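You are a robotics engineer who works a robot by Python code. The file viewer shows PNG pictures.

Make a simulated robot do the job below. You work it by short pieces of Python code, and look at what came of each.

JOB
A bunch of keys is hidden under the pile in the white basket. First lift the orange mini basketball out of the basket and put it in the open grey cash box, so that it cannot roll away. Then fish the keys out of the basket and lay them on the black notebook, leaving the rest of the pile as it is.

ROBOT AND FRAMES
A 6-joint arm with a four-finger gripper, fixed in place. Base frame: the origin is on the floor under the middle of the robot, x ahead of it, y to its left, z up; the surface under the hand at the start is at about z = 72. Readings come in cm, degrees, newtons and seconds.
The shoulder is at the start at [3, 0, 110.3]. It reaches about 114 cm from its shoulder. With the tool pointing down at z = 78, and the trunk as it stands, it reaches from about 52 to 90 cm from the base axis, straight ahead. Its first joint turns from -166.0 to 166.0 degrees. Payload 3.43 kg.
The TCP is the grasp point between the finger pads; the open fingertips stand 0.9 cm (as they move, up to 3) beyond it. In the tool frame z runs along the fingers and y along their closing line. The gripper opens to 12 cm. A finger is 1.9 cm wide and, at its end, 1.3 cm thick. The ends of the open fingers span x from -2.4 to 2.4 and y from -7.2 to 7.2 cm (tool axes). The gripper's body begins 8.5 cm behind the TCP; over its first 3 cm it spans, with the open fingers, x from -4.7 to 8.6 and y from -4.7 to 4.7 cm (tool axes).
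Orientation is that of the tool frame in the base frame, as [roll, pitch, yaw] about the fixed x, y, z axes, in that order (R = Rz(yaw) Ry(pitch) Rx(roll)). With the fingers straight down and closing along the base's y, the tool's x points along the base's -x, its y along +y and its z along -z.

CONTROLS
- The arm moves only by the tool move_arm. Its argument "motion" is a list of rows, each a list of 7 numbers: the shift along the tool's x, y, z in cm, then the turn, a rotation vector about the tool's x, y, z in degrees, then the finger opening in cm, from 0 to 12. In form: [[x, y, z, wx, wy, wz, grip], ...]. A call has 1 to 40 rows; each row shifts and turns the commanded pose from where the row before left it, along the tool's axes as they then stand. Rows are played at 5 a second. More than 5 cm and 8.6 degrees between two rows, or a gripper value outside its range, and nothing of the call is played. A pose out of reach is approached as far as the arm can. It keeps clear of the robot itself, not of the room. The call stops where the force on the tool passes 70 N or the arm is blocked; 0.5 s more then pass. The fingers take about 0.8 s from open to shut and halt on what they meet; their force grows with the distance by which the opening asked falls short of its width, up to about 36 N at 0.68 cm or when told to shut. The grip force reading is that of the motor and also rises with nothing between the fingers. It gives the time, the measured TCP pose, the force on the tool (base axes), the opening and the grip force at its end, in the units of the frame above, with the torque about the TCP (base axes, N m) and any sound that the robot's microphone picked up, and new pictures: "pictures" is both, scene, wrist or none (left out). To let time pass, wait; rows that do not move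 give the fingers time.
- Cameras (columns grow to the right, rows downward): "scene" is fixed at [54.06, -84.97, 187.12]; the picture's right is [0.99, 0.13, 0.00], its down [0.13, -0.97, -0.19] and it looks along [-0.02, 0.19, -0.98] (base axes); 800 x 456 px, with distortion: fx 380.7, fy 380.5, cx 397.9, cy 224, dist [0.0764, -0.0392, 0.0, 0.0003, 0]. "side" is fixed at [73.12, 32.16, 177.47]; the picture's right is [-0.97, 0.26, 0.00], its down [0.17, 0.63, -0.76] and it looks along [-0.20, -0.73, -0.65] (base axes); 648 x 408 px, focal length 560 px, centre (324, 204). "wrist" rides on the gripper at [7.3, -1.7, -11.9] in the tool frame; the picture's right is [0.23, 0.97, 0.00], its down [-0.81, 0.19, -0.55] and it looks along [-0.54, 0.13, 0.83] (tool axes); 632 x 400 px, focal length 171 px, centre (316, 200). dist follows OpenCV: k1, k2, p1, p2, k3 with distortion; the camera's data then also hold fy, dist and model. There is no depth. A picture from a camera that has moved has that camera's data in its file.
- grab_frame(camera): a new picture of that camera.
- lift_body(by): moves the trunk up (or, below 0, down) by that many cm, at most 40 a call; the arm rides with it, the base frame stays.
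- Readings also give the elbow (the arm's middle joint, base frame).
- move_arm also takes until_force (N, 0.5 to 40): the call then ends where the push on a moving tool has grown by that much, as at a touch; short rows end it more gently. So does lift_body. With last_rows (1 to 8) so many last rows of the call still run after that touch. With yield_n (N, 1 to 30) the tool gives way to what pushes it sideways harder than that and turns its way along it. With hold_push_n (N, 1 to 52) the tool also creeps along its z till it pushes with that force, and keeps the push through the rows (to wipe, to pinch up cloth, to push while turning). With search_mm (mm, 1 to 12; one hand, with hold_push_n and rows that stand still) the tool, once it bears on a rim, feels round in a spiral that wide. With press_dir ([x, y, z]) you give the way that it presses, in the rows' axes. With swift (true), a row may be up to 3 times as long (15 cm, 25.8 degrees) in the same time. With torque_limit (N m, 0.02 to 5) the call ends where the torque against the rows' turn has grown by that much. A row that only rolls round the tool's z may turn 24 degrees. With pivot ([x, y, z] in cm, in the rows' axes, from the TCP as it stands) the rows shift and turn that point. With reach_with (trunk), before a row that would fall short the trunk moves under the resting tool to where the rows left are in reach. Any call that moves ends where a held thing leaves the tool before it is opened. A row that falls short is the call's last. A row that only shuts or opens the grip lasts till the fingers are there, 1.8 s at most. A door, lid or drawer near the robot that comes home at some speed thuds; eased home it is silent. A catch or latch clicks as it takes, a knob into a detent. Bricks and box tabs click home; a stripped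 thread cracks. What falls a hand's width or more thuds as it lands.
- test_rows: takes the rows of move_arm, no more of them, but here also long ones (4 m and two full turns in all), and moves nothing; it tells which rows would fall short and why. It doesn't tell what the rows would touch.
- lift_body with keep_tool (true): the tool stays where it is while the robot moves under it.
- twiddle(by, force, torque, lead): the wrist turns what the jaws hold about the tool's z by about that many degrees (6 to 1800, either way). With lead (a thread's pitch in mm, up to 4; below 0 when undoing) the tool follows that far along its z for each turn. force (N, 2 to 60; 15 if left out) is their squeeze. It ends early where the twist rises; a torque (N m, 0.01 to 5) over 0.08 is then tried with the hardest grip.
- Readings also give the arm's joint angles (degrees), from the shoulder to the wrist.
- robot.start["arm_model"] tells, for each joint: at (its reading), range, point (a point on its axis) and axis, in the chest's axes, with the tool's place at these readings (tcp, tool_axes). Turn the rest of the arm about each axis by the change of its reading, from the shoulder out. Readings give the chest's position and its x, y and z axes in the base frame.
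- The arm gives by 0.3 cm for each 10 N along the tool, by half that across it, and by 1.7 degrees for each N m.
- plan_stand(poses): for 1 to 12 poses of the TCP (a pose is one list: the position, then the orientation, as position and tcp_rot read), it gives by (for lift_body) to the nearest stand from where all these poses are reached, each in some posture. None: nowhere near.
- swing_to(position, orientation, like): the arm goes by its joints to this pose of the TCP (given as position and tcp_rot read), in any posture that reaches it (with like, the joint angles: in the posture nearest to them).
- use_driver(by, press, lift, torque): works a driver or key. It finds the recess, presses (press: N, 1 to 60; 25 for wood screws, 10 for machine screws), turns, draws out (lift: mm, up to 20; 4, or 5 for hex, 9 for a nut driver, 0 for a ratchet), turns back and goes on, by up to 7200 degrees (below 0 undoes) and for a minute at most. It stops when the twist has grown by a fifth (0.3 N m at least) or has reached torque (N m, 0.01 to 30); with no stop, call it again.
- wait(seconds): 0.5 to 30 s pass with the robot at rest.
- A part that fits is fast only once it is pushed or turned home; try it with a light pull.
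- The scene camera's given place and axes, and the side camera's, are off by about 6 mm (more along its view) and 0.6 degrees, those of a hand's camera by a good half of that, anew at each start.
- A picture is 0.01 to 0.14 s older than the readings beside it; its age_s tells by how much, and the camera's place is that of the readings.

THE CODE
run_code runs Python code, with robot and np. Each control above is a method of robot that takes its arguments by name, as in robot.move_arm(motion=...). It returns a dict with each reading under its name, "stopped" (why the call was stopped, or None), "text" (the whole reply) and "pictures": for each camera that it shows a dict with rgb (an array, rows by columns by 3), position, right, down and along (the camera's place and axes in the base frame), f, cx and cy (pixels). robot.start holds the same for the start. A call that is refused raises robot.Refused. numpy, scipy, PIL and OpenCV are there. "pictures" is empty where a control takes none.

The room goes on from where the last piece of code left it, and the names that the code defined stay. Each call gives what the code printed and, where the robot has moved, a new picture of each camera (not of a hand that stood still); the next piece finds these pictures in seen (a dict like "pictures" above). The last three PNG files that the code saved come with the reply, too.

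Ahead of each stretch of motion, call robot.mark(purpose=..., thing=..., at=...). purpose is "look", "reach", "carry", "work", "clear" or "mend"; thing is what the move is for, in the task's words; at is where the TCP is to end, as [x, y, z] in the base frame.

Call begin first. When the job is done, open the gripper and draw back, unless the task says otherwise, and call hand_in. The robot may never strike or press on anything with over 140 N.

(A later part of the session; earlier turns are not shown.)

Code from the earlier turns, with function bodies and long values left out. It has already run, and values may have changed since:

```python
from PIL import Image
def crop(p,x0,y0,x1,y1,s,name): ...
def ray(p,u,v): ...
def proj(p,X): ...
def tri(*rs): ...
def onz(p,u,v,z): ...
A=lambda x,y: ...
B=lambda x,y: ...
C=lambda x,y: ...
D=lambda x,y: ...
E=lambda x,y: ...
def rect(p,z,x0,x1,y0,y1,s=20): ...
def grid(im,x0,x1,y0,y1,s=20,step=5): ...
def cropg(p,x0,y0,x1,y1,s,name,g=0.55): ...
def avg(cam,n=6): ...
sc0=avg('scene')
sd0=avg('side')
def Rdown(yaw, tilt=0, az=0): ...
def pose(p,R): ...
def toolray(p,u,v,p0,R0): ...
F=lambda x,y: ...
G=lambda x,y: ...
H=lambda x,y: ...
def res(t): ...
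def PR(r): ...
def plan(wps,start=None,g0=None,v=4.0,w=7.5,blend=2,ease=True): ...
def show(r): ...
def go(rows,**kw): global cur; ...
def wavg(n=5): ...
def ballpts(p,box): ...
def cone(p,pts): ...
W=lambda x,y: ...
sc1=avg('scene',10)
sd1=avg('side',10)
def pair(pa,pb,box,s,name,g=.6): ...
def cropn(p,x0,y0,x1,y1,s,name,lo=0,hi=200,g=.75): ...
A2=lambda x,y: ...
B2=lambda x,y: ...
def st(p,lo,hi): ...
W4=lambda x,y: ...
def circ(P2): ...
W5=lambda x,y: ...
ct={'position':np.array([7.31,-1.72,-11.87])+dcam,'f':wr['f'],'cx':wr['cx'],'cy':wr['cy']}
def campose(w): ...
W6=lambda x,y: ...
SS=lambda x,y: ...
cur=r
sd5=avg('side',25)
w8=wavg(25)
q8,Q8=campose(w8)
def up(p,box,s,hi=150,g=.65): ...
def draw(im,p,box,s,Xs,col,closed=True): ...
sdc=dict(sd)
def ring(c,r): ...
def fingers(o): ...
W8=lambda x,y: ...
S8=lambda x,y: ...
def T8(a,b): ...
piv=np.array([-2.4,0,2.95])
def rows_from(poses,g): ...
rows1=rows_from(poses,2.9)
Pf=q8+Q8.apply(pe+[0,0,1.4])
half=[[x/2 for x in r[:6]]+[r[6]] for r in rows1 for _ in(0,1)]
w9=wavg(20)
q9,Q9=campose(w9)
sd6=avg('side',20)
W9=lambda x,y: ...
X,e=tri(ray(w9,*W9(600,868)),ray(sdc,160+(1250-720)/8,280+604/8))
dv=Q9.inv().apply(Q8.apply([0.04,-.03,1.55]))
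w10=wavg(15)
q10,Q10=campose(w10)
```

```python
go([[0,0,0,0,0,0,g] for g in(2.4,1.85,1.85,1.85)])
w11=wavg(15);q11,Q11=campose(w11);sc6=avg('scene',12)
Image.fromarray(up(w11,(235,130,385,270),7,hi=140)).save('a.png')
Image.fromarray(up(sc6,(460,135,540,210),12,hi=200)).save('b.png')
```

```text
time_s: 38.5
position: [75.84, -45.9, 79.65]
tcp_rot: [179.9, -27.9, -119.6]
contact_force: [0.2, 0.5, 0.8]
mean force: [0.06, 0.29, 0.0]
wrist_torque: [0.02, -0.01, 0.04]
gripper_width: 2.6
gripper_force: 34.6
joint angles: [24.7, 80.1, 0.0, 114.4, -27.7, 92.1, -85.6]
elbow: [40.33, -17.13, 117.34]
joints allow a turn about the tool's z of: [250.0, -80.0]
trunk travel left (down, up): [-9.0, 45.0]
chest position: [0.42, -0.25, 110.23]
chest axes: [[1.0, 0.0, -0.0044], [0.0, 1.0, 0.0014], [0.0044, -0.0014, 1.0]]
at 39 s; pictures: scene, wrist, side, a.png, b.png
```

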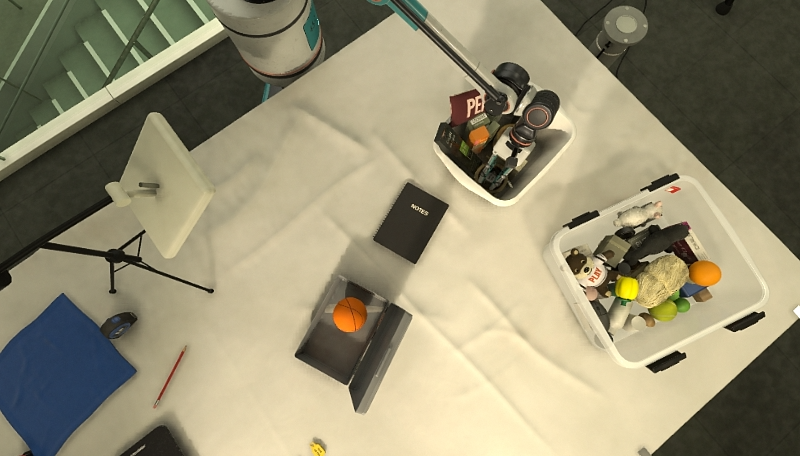

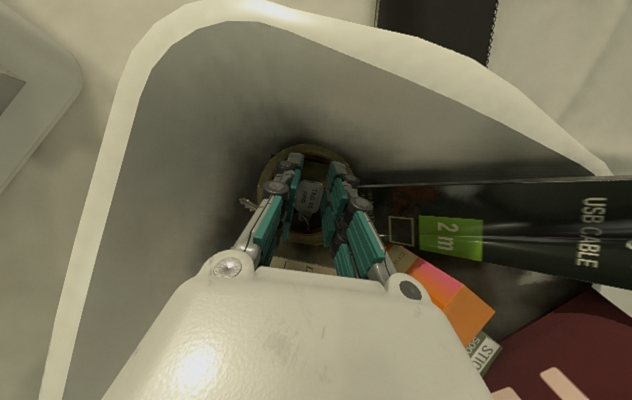

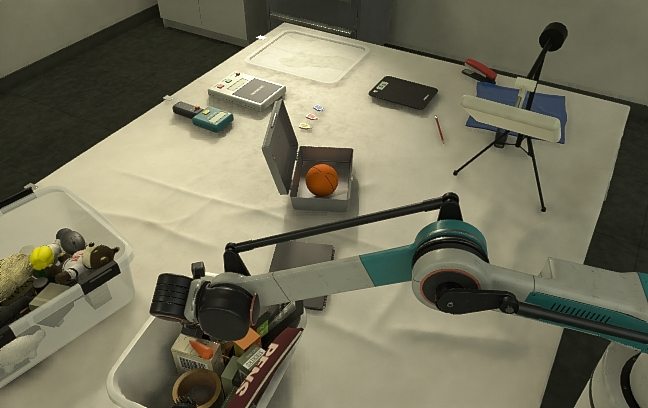

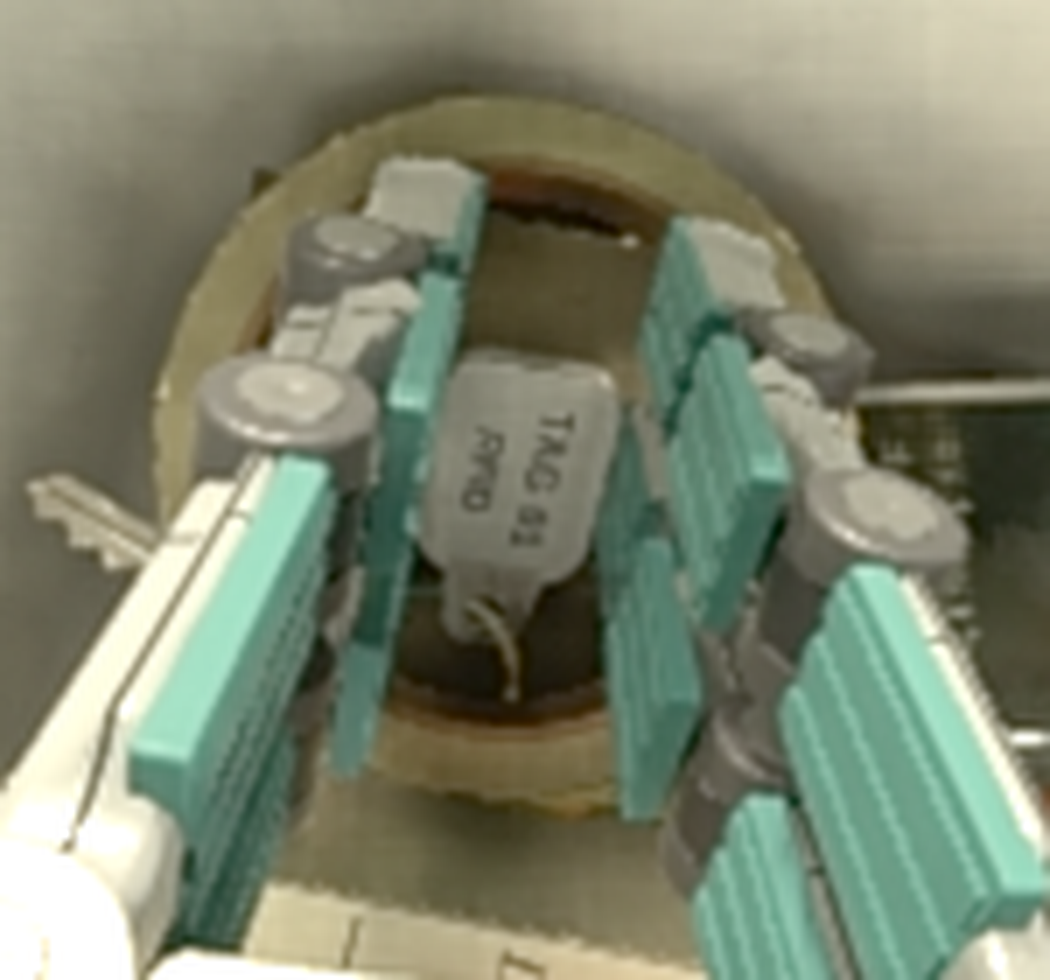

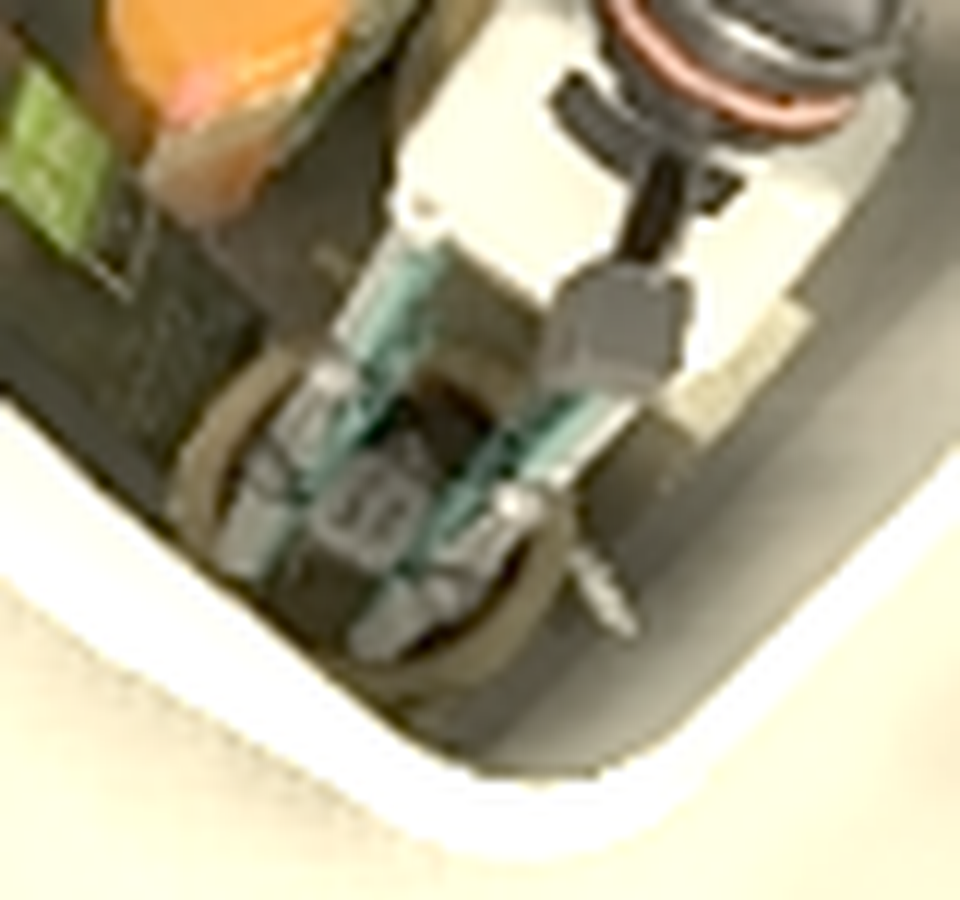

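```python
dw=Q8.apply([2.0,.3,-2.4]);dv=Q11.inv().apply(dw)
robot.mark(purpose="work",thing="bunch of keys",at=[float(x) for x in q11+dw])
go([[*map(float,dv/9),0,0,0,1.85]]*9,until_force=4)
def look():
    w=wavg(12);q,Q=campose(w);s_=avg('scene',10);d_=avg('side',10);print(q,Q8.inv().apply(q+Q.apply(piv)-q8))
    Image.fromarray(up(w,(235,120,385,270),7,hi=140)).save('a.png')
    Image.fromarray(np.hstack([up(s_,(460,135,540,215),9,hi=200),up(d_,(170,295,250,375),9,hi=200)])).save('b.png')
    return w,q,Q,s_,d_
w12,q12,Q12,sc7,sd7=look()
```

```text
time_s: 40.8
position: [74.81, -47.39, 82.13]
tcp_rot: [180.0, -27.8, -119.6]
contact_force: [0.9, 2.5, -1.5]
wrist_torque: [0.06, -0.07, -0.04]
gripper_width: 2.6
gripper_force: 34.7
joint angles: [26.0, 76.9, 0.0, 114.1, -27.7, 91.5, -86.7]
elbow: [39.56, -17.7, 119.57]
joints allow a turn about the tool's z of: [260.0, -80.0]
trunk travel left (down, up): [-9.0, 45.0]
chest position: [0.43, -0.24, 110.22]
chest axes: [[1.0, 0.0001, -0.0045], [-0.0001, 1.0, 0.0013], [0.0045, -0.0013, 1.0]]
[ 74.89276544 -47.35854353  82.13168099] [0.87084927 0.22713217 1.63871127]
at 41 s; pictures: scene, wrist, side, a.png, b.png
```

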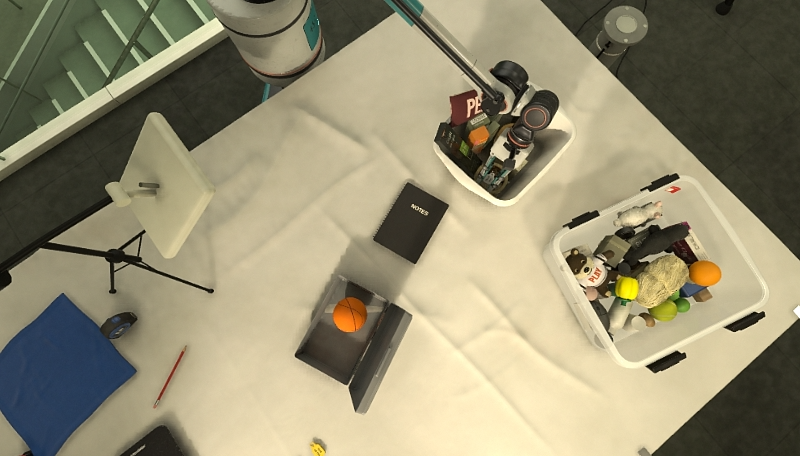

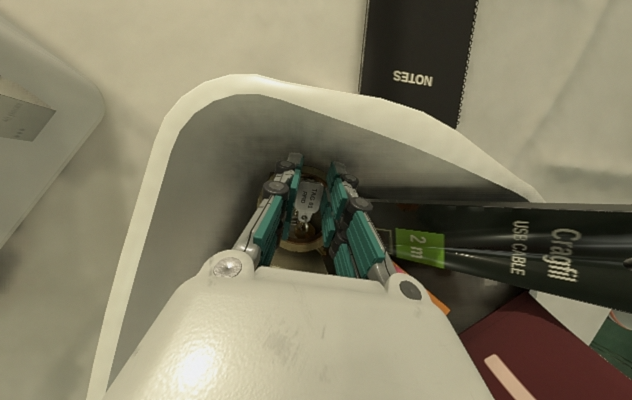

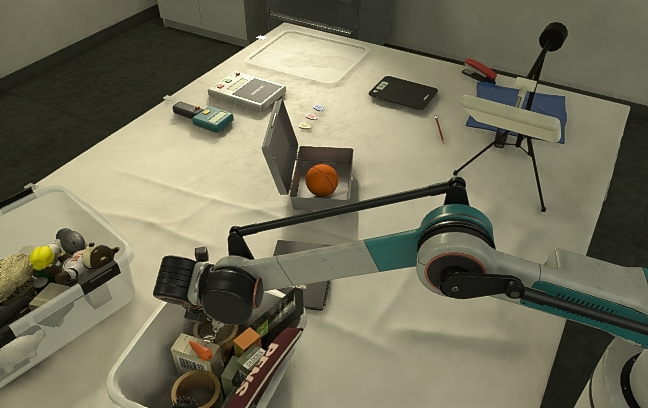

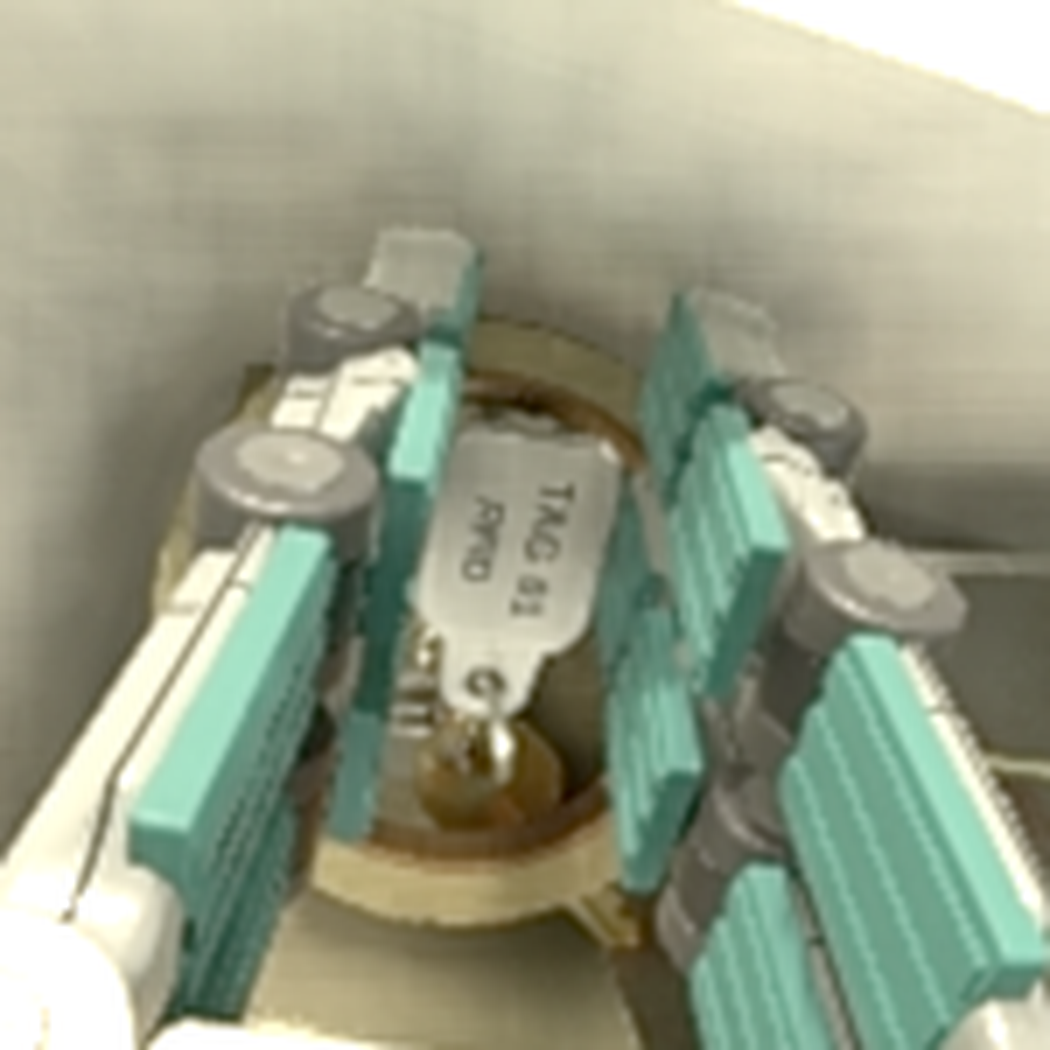

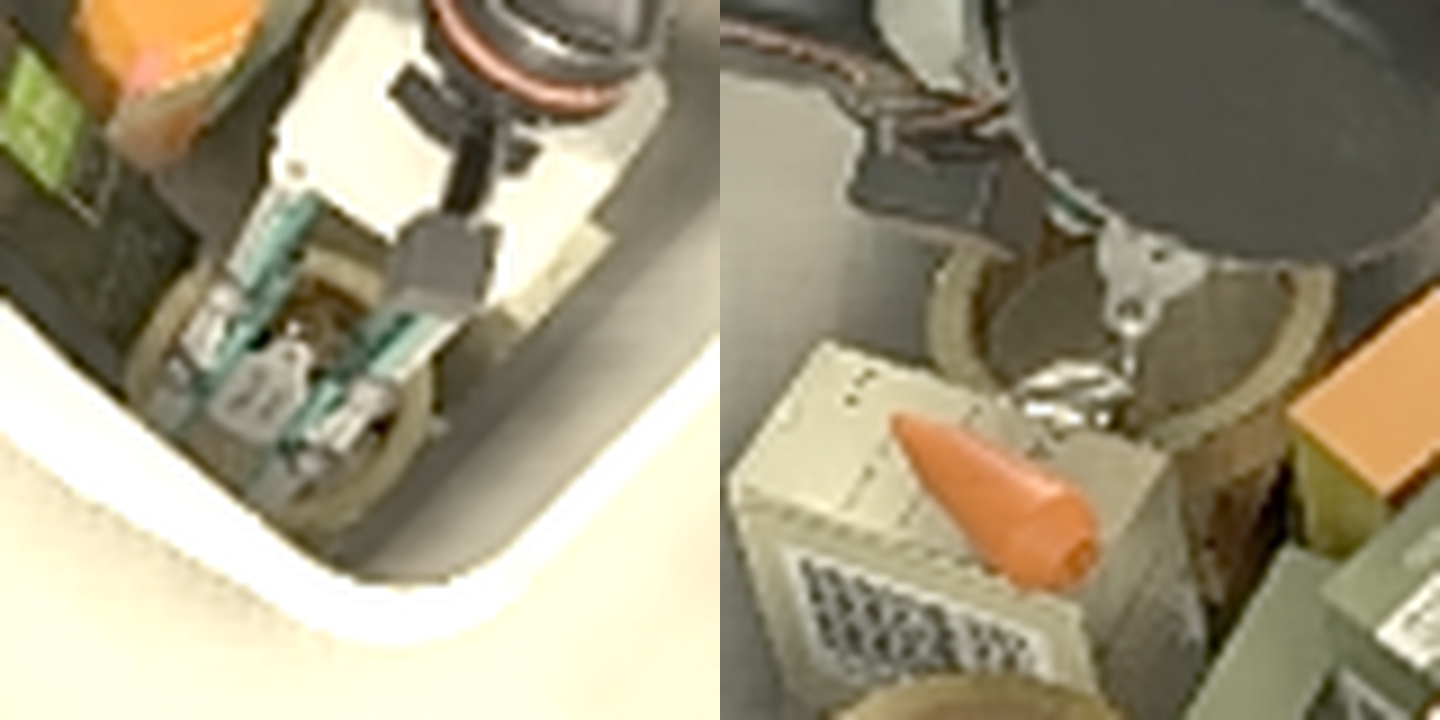

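```python
d1=Q12.inv().apply(Q8.apply([-.15,0,-.8]));d2=Q12.inv().apply(Q8.apply([.4,0,-4.0]))
robot.mark(purpose="work",thing="bunch of keys",at=[float(x) for x in q12+Q12.apply(d1+d2)])
go([[*map(float,d1/2),0,0,0,1.85]]*2+[[*map(float,d2/10),0,0,0,1.85]]*10,until_force=5)
w13,q13,Q13,sc8,sd8=look()
```

```text
time_s: 43.7
position: [74.45, -47.65, 86.94]
tcp_rot: [179.9, -27.9, -119.6]
contact_force: [-1.1, 0.4, -0.1]
wrist_torque: [0.01, -0.03, 0.01]
gripper_width: 2.6
gripper_force: 34.7
joint angles: [26.1, 72.5, 0.0, 111.2, -27.8, 91.5, -86.8]
elbow: [38.63, -17.71, 122.49]
joints allow a turn about the tool's z of: [260.0, -80.0]
trunk travel left (down, up): [-9.0, 45.0]
chest position: [0.41, -0.26, 110.22]
chest axes: [[1.0, 0.0, -0.0043], [0.0, 1.0, 0.0015], [0.0043, -0.0015, 1.0]]
[ 74.7174119  -47.71420085  87.02978638] [ 1.28313053  0.23187858 -3.25677449]
at 44 s; pictures: scene, wrist, side, a.png, b.png
```

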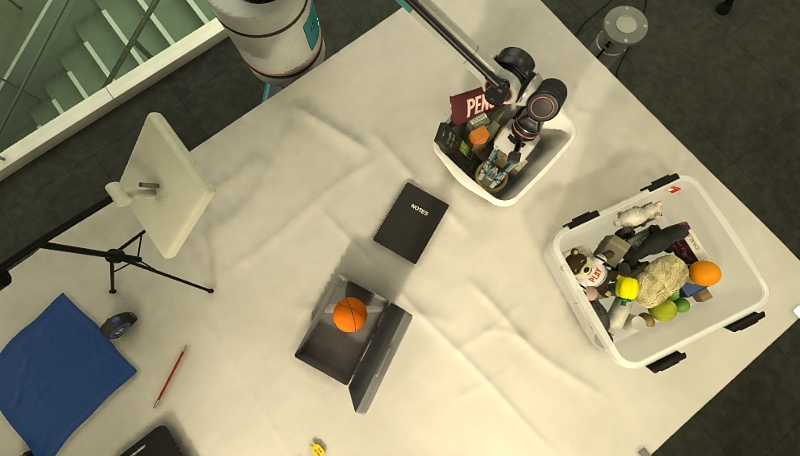

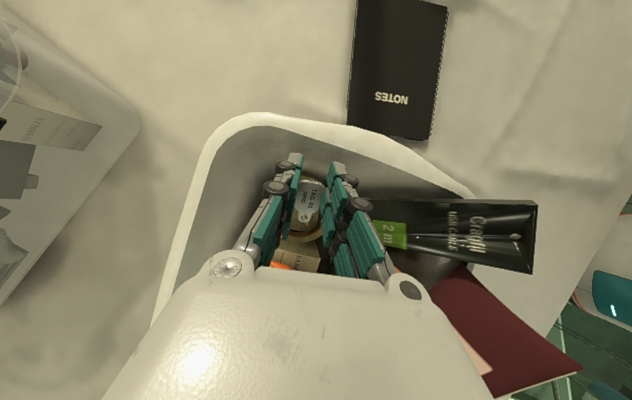

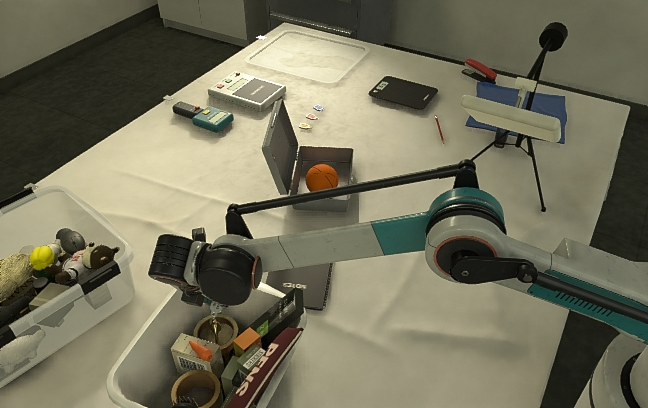

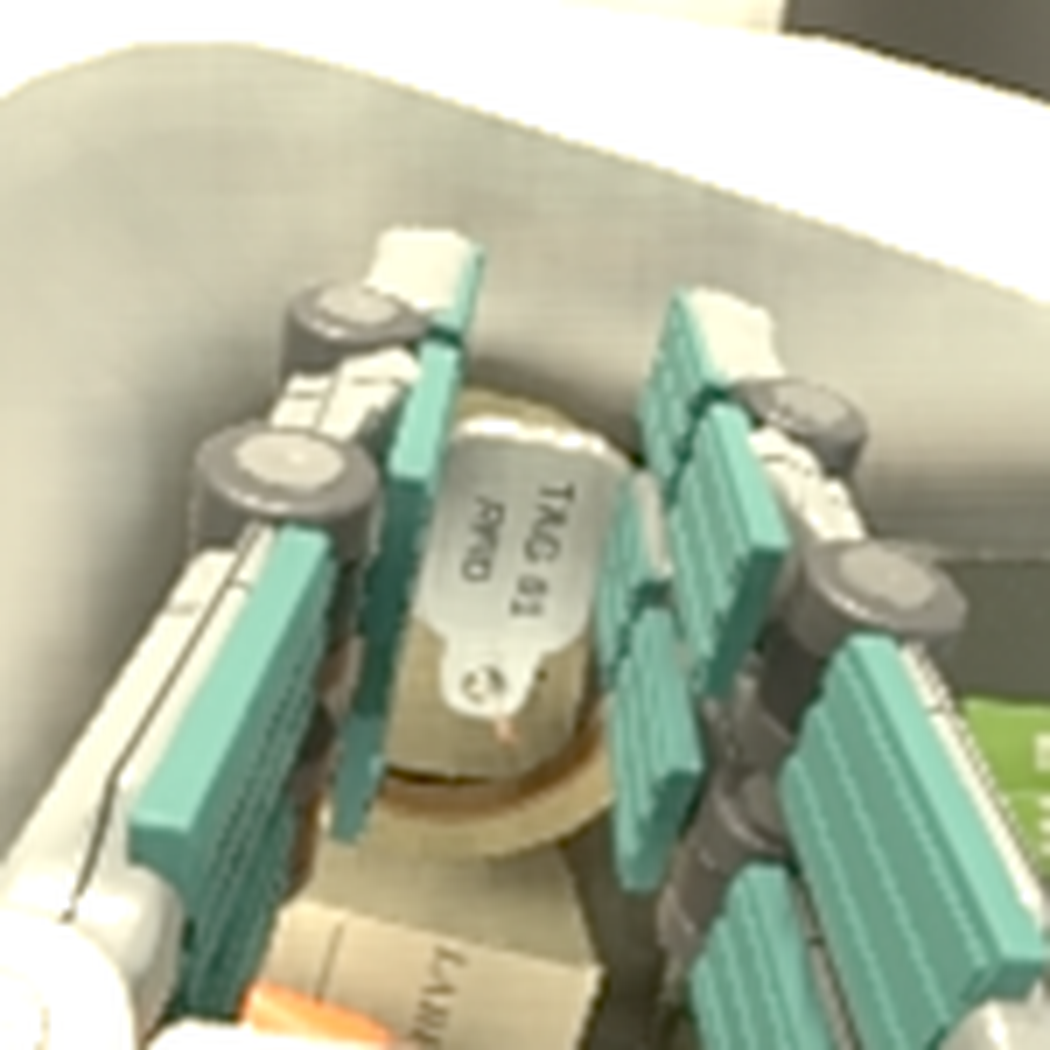

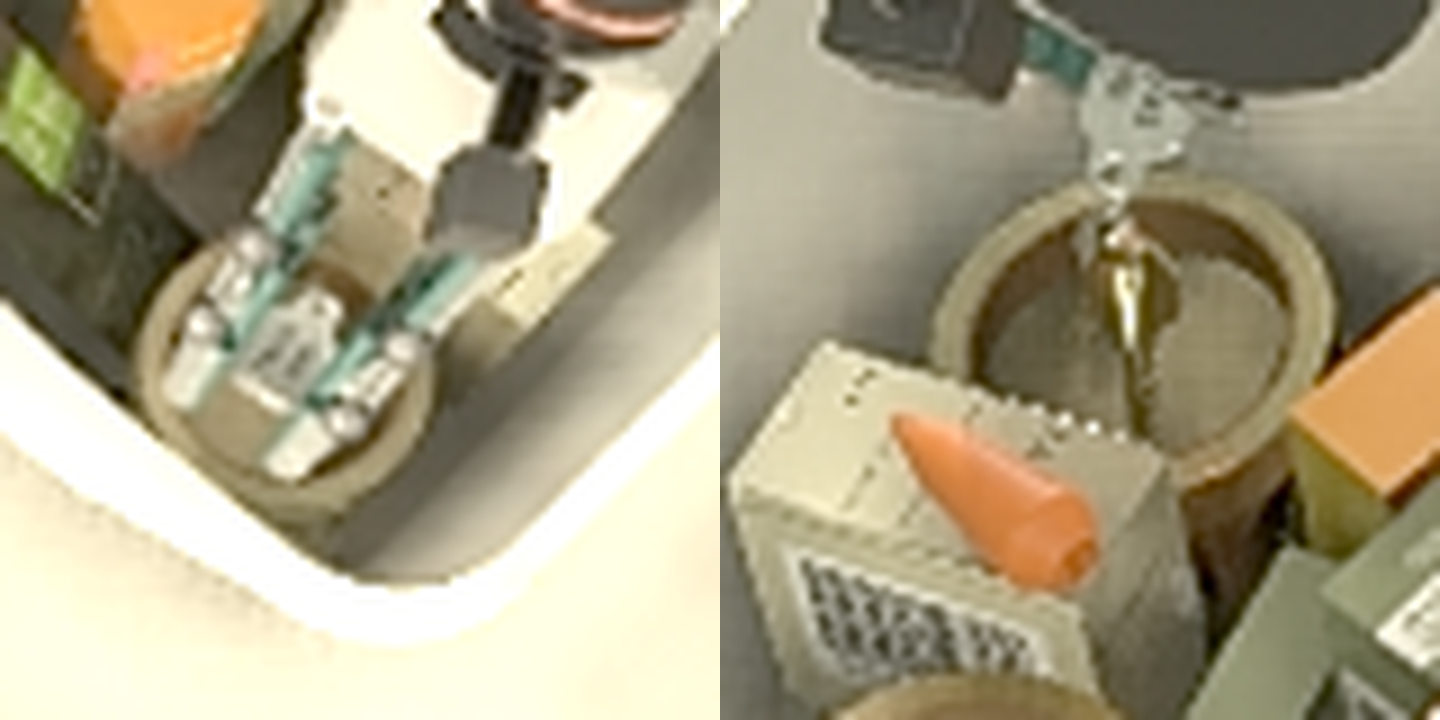

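```python
print('nb corners',onz(w13,428,140,73),onz(w13,447,7,73))
nb=np.array([54.5,-61.3,0]);es=np.array([np.cos(np.radians(247)),np.sin(np.radians(247)),0])
N=lambda s,z:nb+s*es+[0,0,z]
Rn=Rdown(247,7,247)
rows=plan([(q13+[.3,.5,6],Q13,1.85,1.8),(q13+[0,.3,16],Rdown(241,24,241),1.85,2.6),([60.5,-56.5,102],Rdown(245,12,245),1.85,2.6),(N(-1.6,96),Rn,1.85,2.6),(N(-1.4,86),Rn,1.85,2.0)],start=(q13,Q13),blend=3)
t=robot.test_rows(motion=rows)['text'];print(len(rows),t)
if t.startswith('every'):
    robot.mark(purpose="carry",thing="bunch of keys",at=[float(x) for x in N(5,76.2)])
    go(rows)
    w14=wavg(8);q14,Q14=campose(w14);sd9=avg('side',10);sc9=avg('scene',10)
    Image.fromarray(up(sd9,(245,190,355,320),8,hi=220,g=.8)).save('a.png')
    pair(sc1,sc9,(428,65,580,210),5,'b.png');pair(sd1,sd9,(160,268,312,408),5,'c.png')
```

```text
nb corners [ 51.86 -49.01  73.  ] [ 43.95 -68.19  73.  ]
26 every row is in reach
time_s: 49.6
position: [54.94, -59.96, 85.85]
tcp_rot: [179.8, -7.0, -113.2]
contact_force: [-0.3, -0.3, -0.1]
wrist_torque: [0.0, -0.01, 0.01]
gripper_width: 2.6
gripper_force: 34.6
joint angles: [47.3, 59.2, 0.0, 123.6, -6.4, 87.1, -113.9]
elbow: [27.27, -26.18, 131.64]
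joints allow a turn about the tool's z of: [280.0, -50.0]
trunk travel left (down, up): [-9.0, 45.0]
chest position: [0.3, -0.28, 110.19]
chest axes: [[1.0, 0.0, -0.003], [0.0, 1.0, 0.0024], [0.003, -0.0024, 1.0]]
at 50 s; pictures: scene, wrist, side, a.png, b.png, c.png
```

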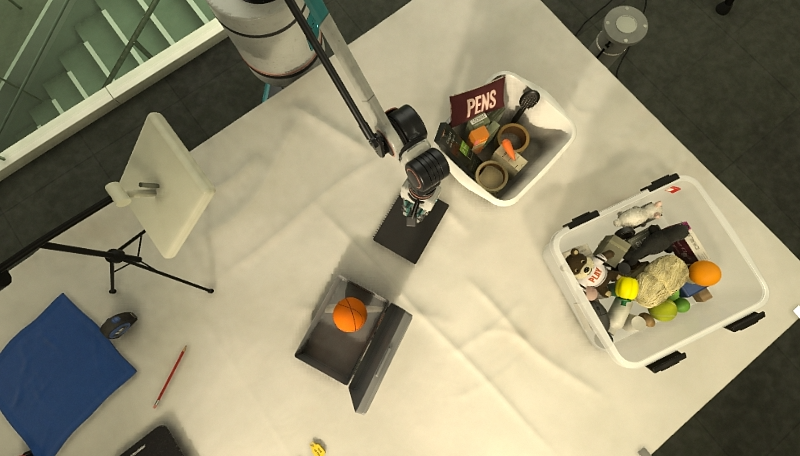

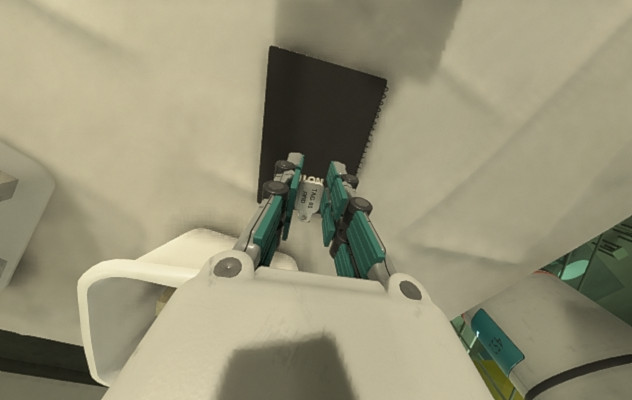

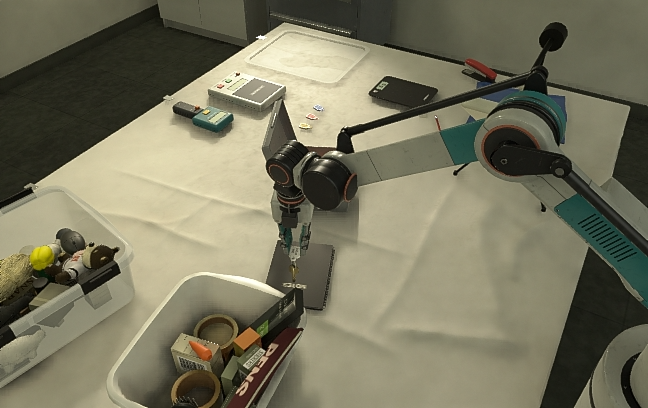

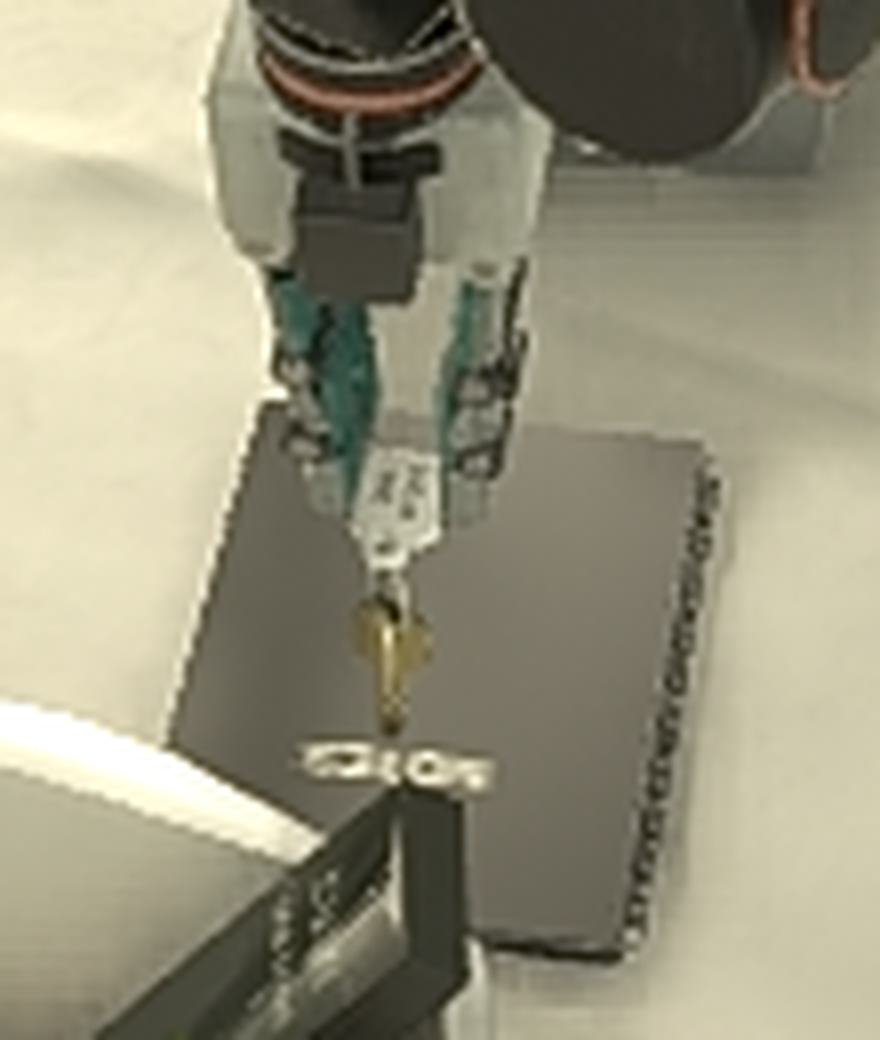

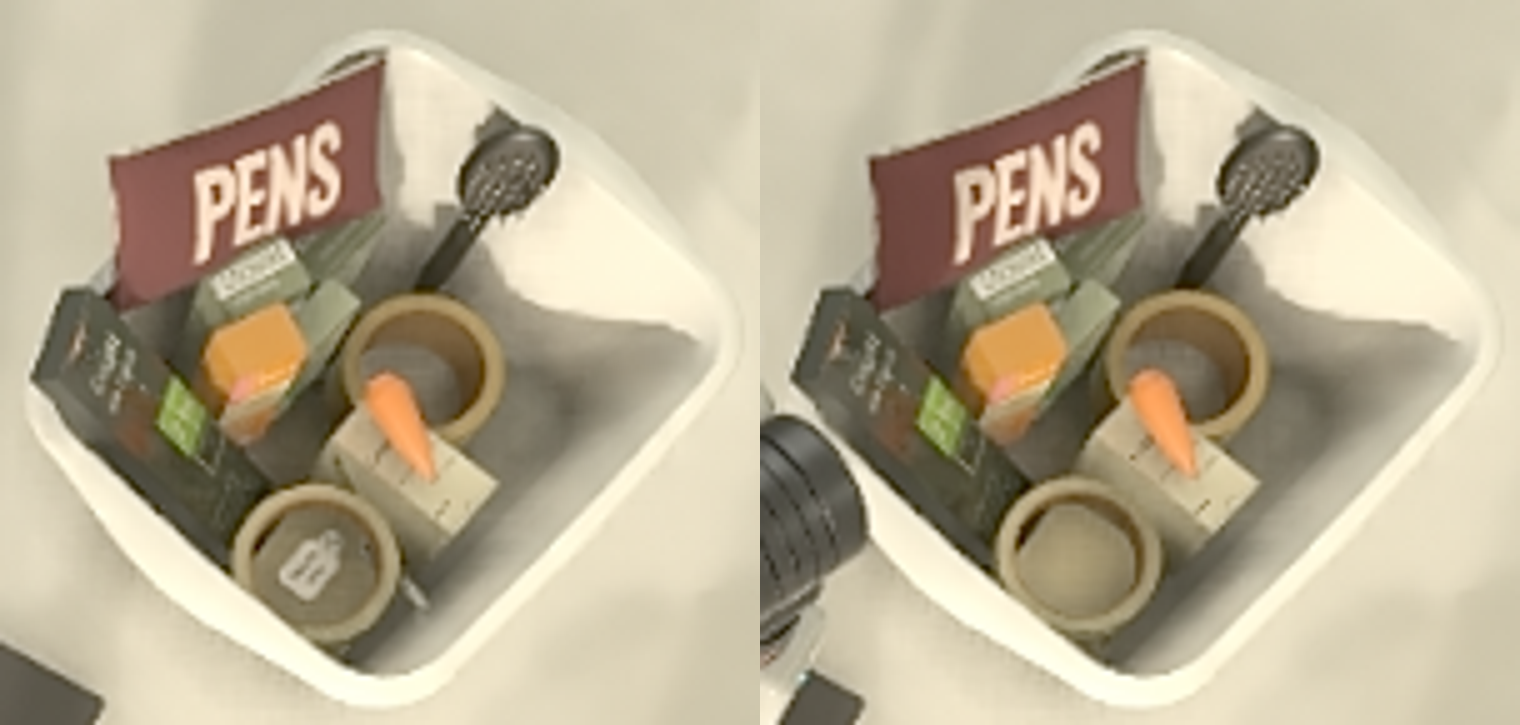

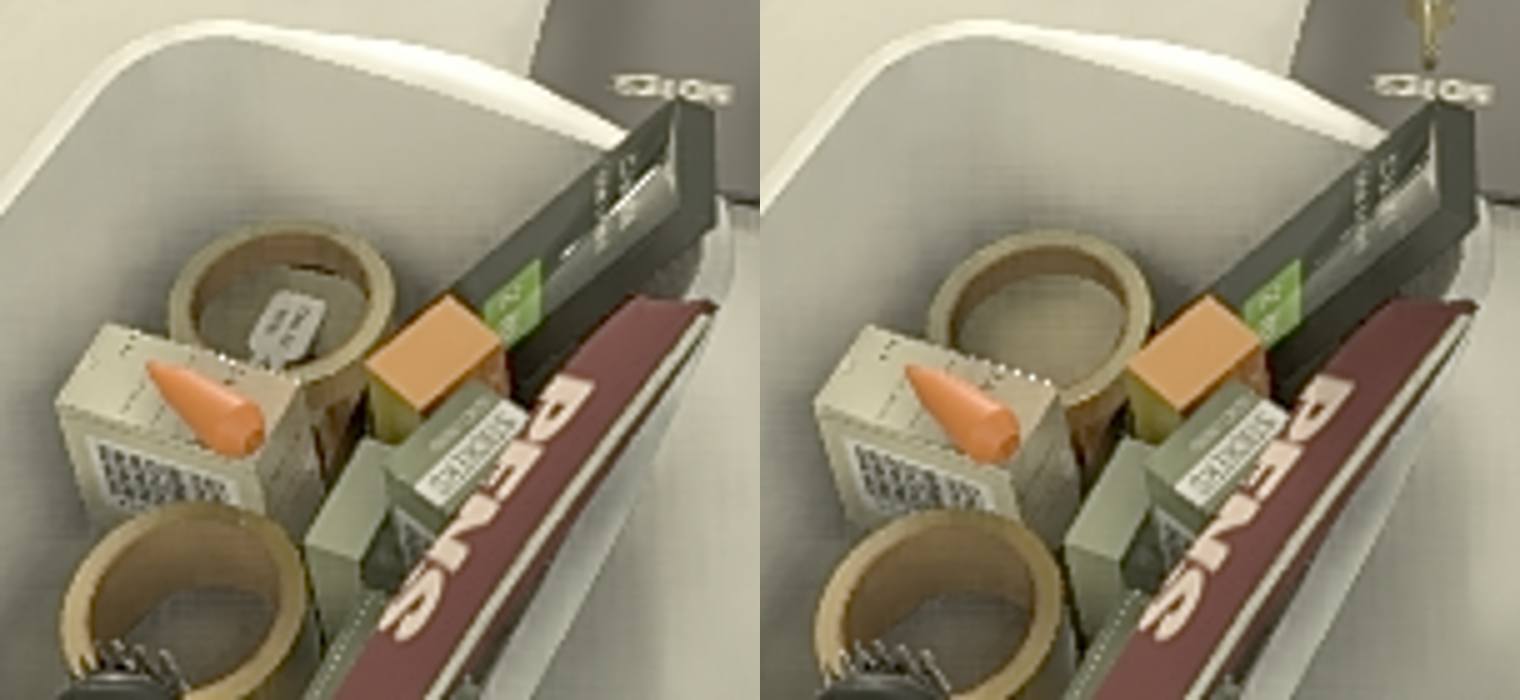

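```python
print(tri(ray(w14,270,45.5),ray(sdc,*E(220,122))),tri(ray(w14,387,80),ray(sdc,*E(665,162))))
robot.mark(purpose="carry",thing="bunch of keys",at=[float(x) for x in N(5,76.2)])
r=go(plan([(N(-.9,84),Rn,1.85,1),(N(1.5,82),Rn,1.85,1),(N(3.7,79.7),Rn,1.85,1),(N(4.7,77.5),Rn,1.85,.8)],start=(q14,Q14),blend=1))
if r['stopped'] is None and np.linalg.norm(r['contact_force'])<3:
    go(plan([(N(5.1,75.6),Rn,1.85,.25)],blend=0),until_force=2.5)
w15=wavg(8);sd10=avg('side',10)
Image.fromarray(up(sd10,(255,210,345,320),10,hi=220,g=.8)).save('a.png')
Image.fromarray(up(w15,(235,120,385,280),7,hi=170)).save('b.png')
```

```text
(array([ 56.99, -73.72,  73.27]), [0.02, 0.02]) (array([ 43.38, -68.13,  73.1 ]), [0.18, 0.18])
time_s: 52.5
position: [52.67, -65.67, 77.29]
tcp_rot: [-179.7, -7.1, -112.8]
contact_force: [-0.2, -0.7, -0.7]
wrist_torque: [0.01, 0.01, 0.04]
gripper_width: 2.6
gripper_force: 34.4
joint angles: [51.1, 70.2, 0.0, 125.9, -6.0, 86.1, -118.1]
elbow: [27.38, -30.59, 124.46]
joints allow a turn about the tool's z of: [290.0, -50.0]
trunk travel left (down, up): [-9.0, 45.0]
chest position: [0.3, -0.33, 110.18]
chest axes: [[1.0, 0.0, -0.003], [0.0, 1.0, 0.0028], [0.003, -0.0028, 1.0]]
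time_s: 54.4
position: [52.75, -65.63, 76.59]
tcp_rot: [-180.0, -6.6, -112.6]
contact_force: [-0.9, -0.6, 0.2]
wrist_torque: [0.02, 0.01, -0.02]
gripper_width: 2.6
gripper_force: 34.6
joint angles: [51.2, 71.4, 0.0, 125.9, -5.8, 86.6, -118.3]
elbow: [27.61, -30.87, 123.56]
joints allow a turn about the tool's z of: [290.0, -50.0]
trunk travel left (down, up): [-9.0, 45.0]
chest position: [0.29, -0.32, 110.18]
chest axes: [[1.0, 0.0, -0.0029], [0.0, 1.0, 0.0027], [0.0029, -0.0027, 1.0]]
stopped in row 6: the force on the tool changed by as much as was asked; the commanded pose now lies on the row's line, as far along as the tool got
at 54 s; pictures: scene, wrist, side, a.png, b.png
```

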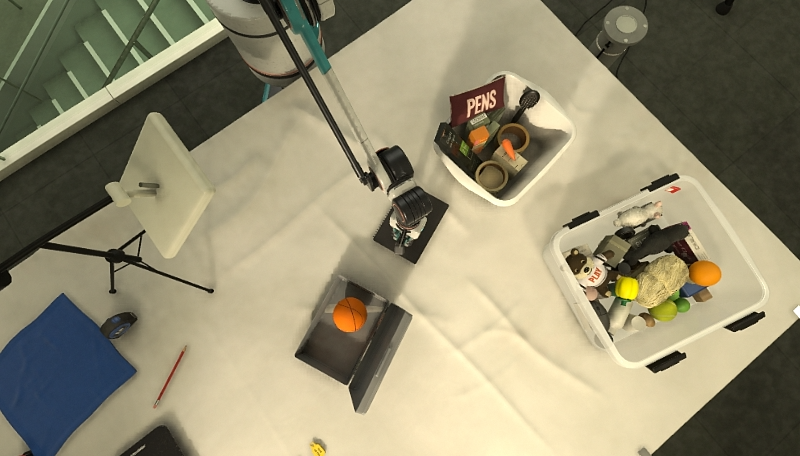

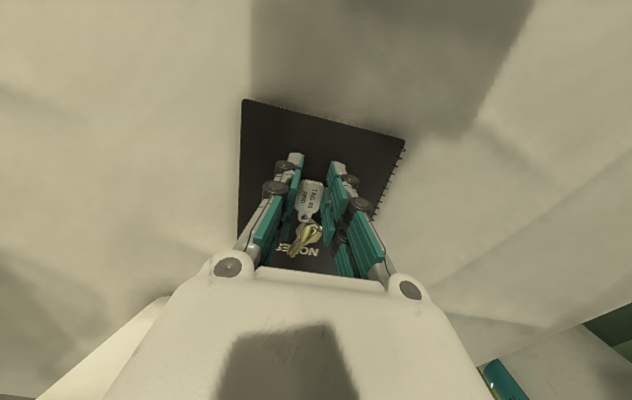

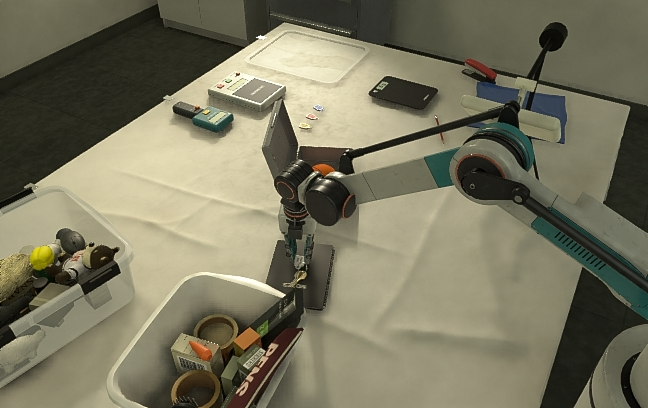

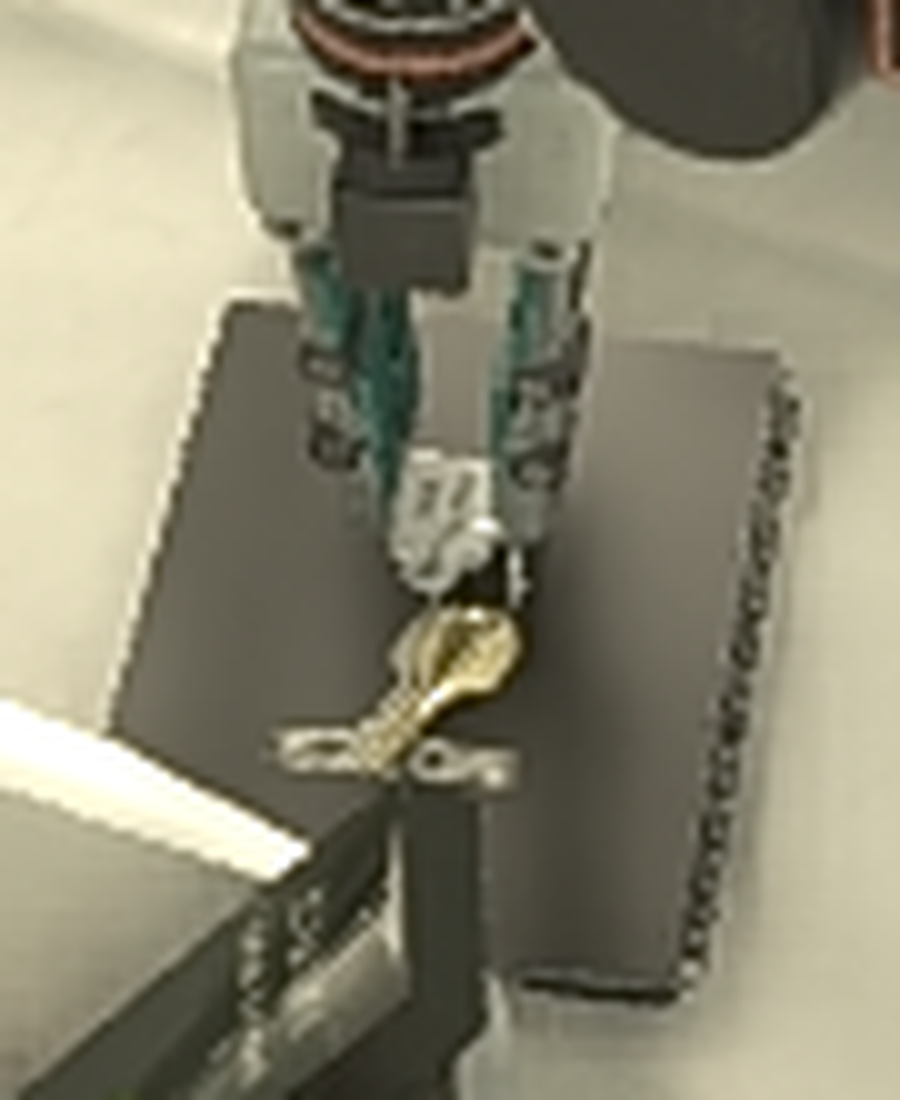

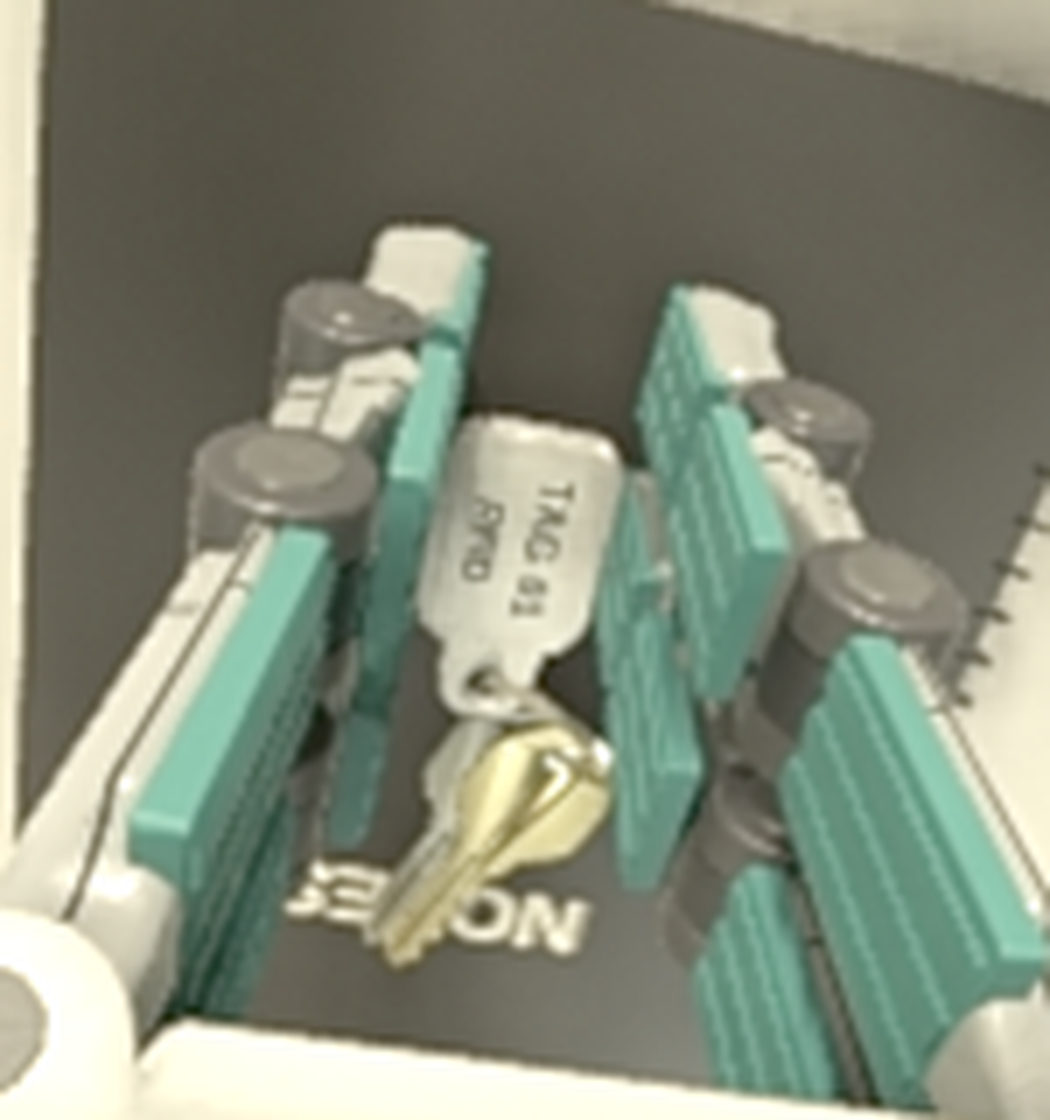

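```python
pp,RR=PR(cur);endp=pp+[-11,9,25]
robot.mark(purpose="clear",thing="bunch of keys",at=[float(x) for x in endp])
go([[0,0,0,0,0,0,g] for g in(3.0,4.2)]+plan([(pp+[0,0,3],RR,5,1.5),(pp+[-1,1,11],RR,7,3.5),(endp,RR,10)],g0=4.2))
w16=wavg(5);sd11=avg('side',8);sc11=avg('scene',8)
pair(sc0,sc11,(280,60,590,420),2,'a.png',g=.8)
pair(sd0,sd11,(245,90,375,320),4,'b.png',g=.8)
Image.fromarray(up(sc11,(360,170,465,275),8,hi=220,g=.8)).save('c.png')
```

```text
time_s: 58.4
position: [41.65, -56.52, 101.44]
tcp_rot: [179.9, -7.2, -112.7]
contact_force: [0.1, 0.4, 0.4]
wrist_torque: [0.03, -0.03, 0.0]
gripper_width: 10.11
gripper_force: 0.1
joint angles: [53.5, 33.8, 0.0, 119.6, -6.2, 86.2, -120.7]
elbow: [16.5, -18.76, 144.91]
joints allow a turn about the tool's z of: [290.0, -50.0]
trunk travel left (down, up): [-9.0, 45.0]
chest position: [0.29, -0.18, 110.24]
chest axes: [[1.0, 0.0, -0.0023], [0.0, 1.0, 0.002], [0.0023, -0.002, 1.0]]
at 58 s; pictures: scene, wrist, side, a.png, b.png, c.png
```

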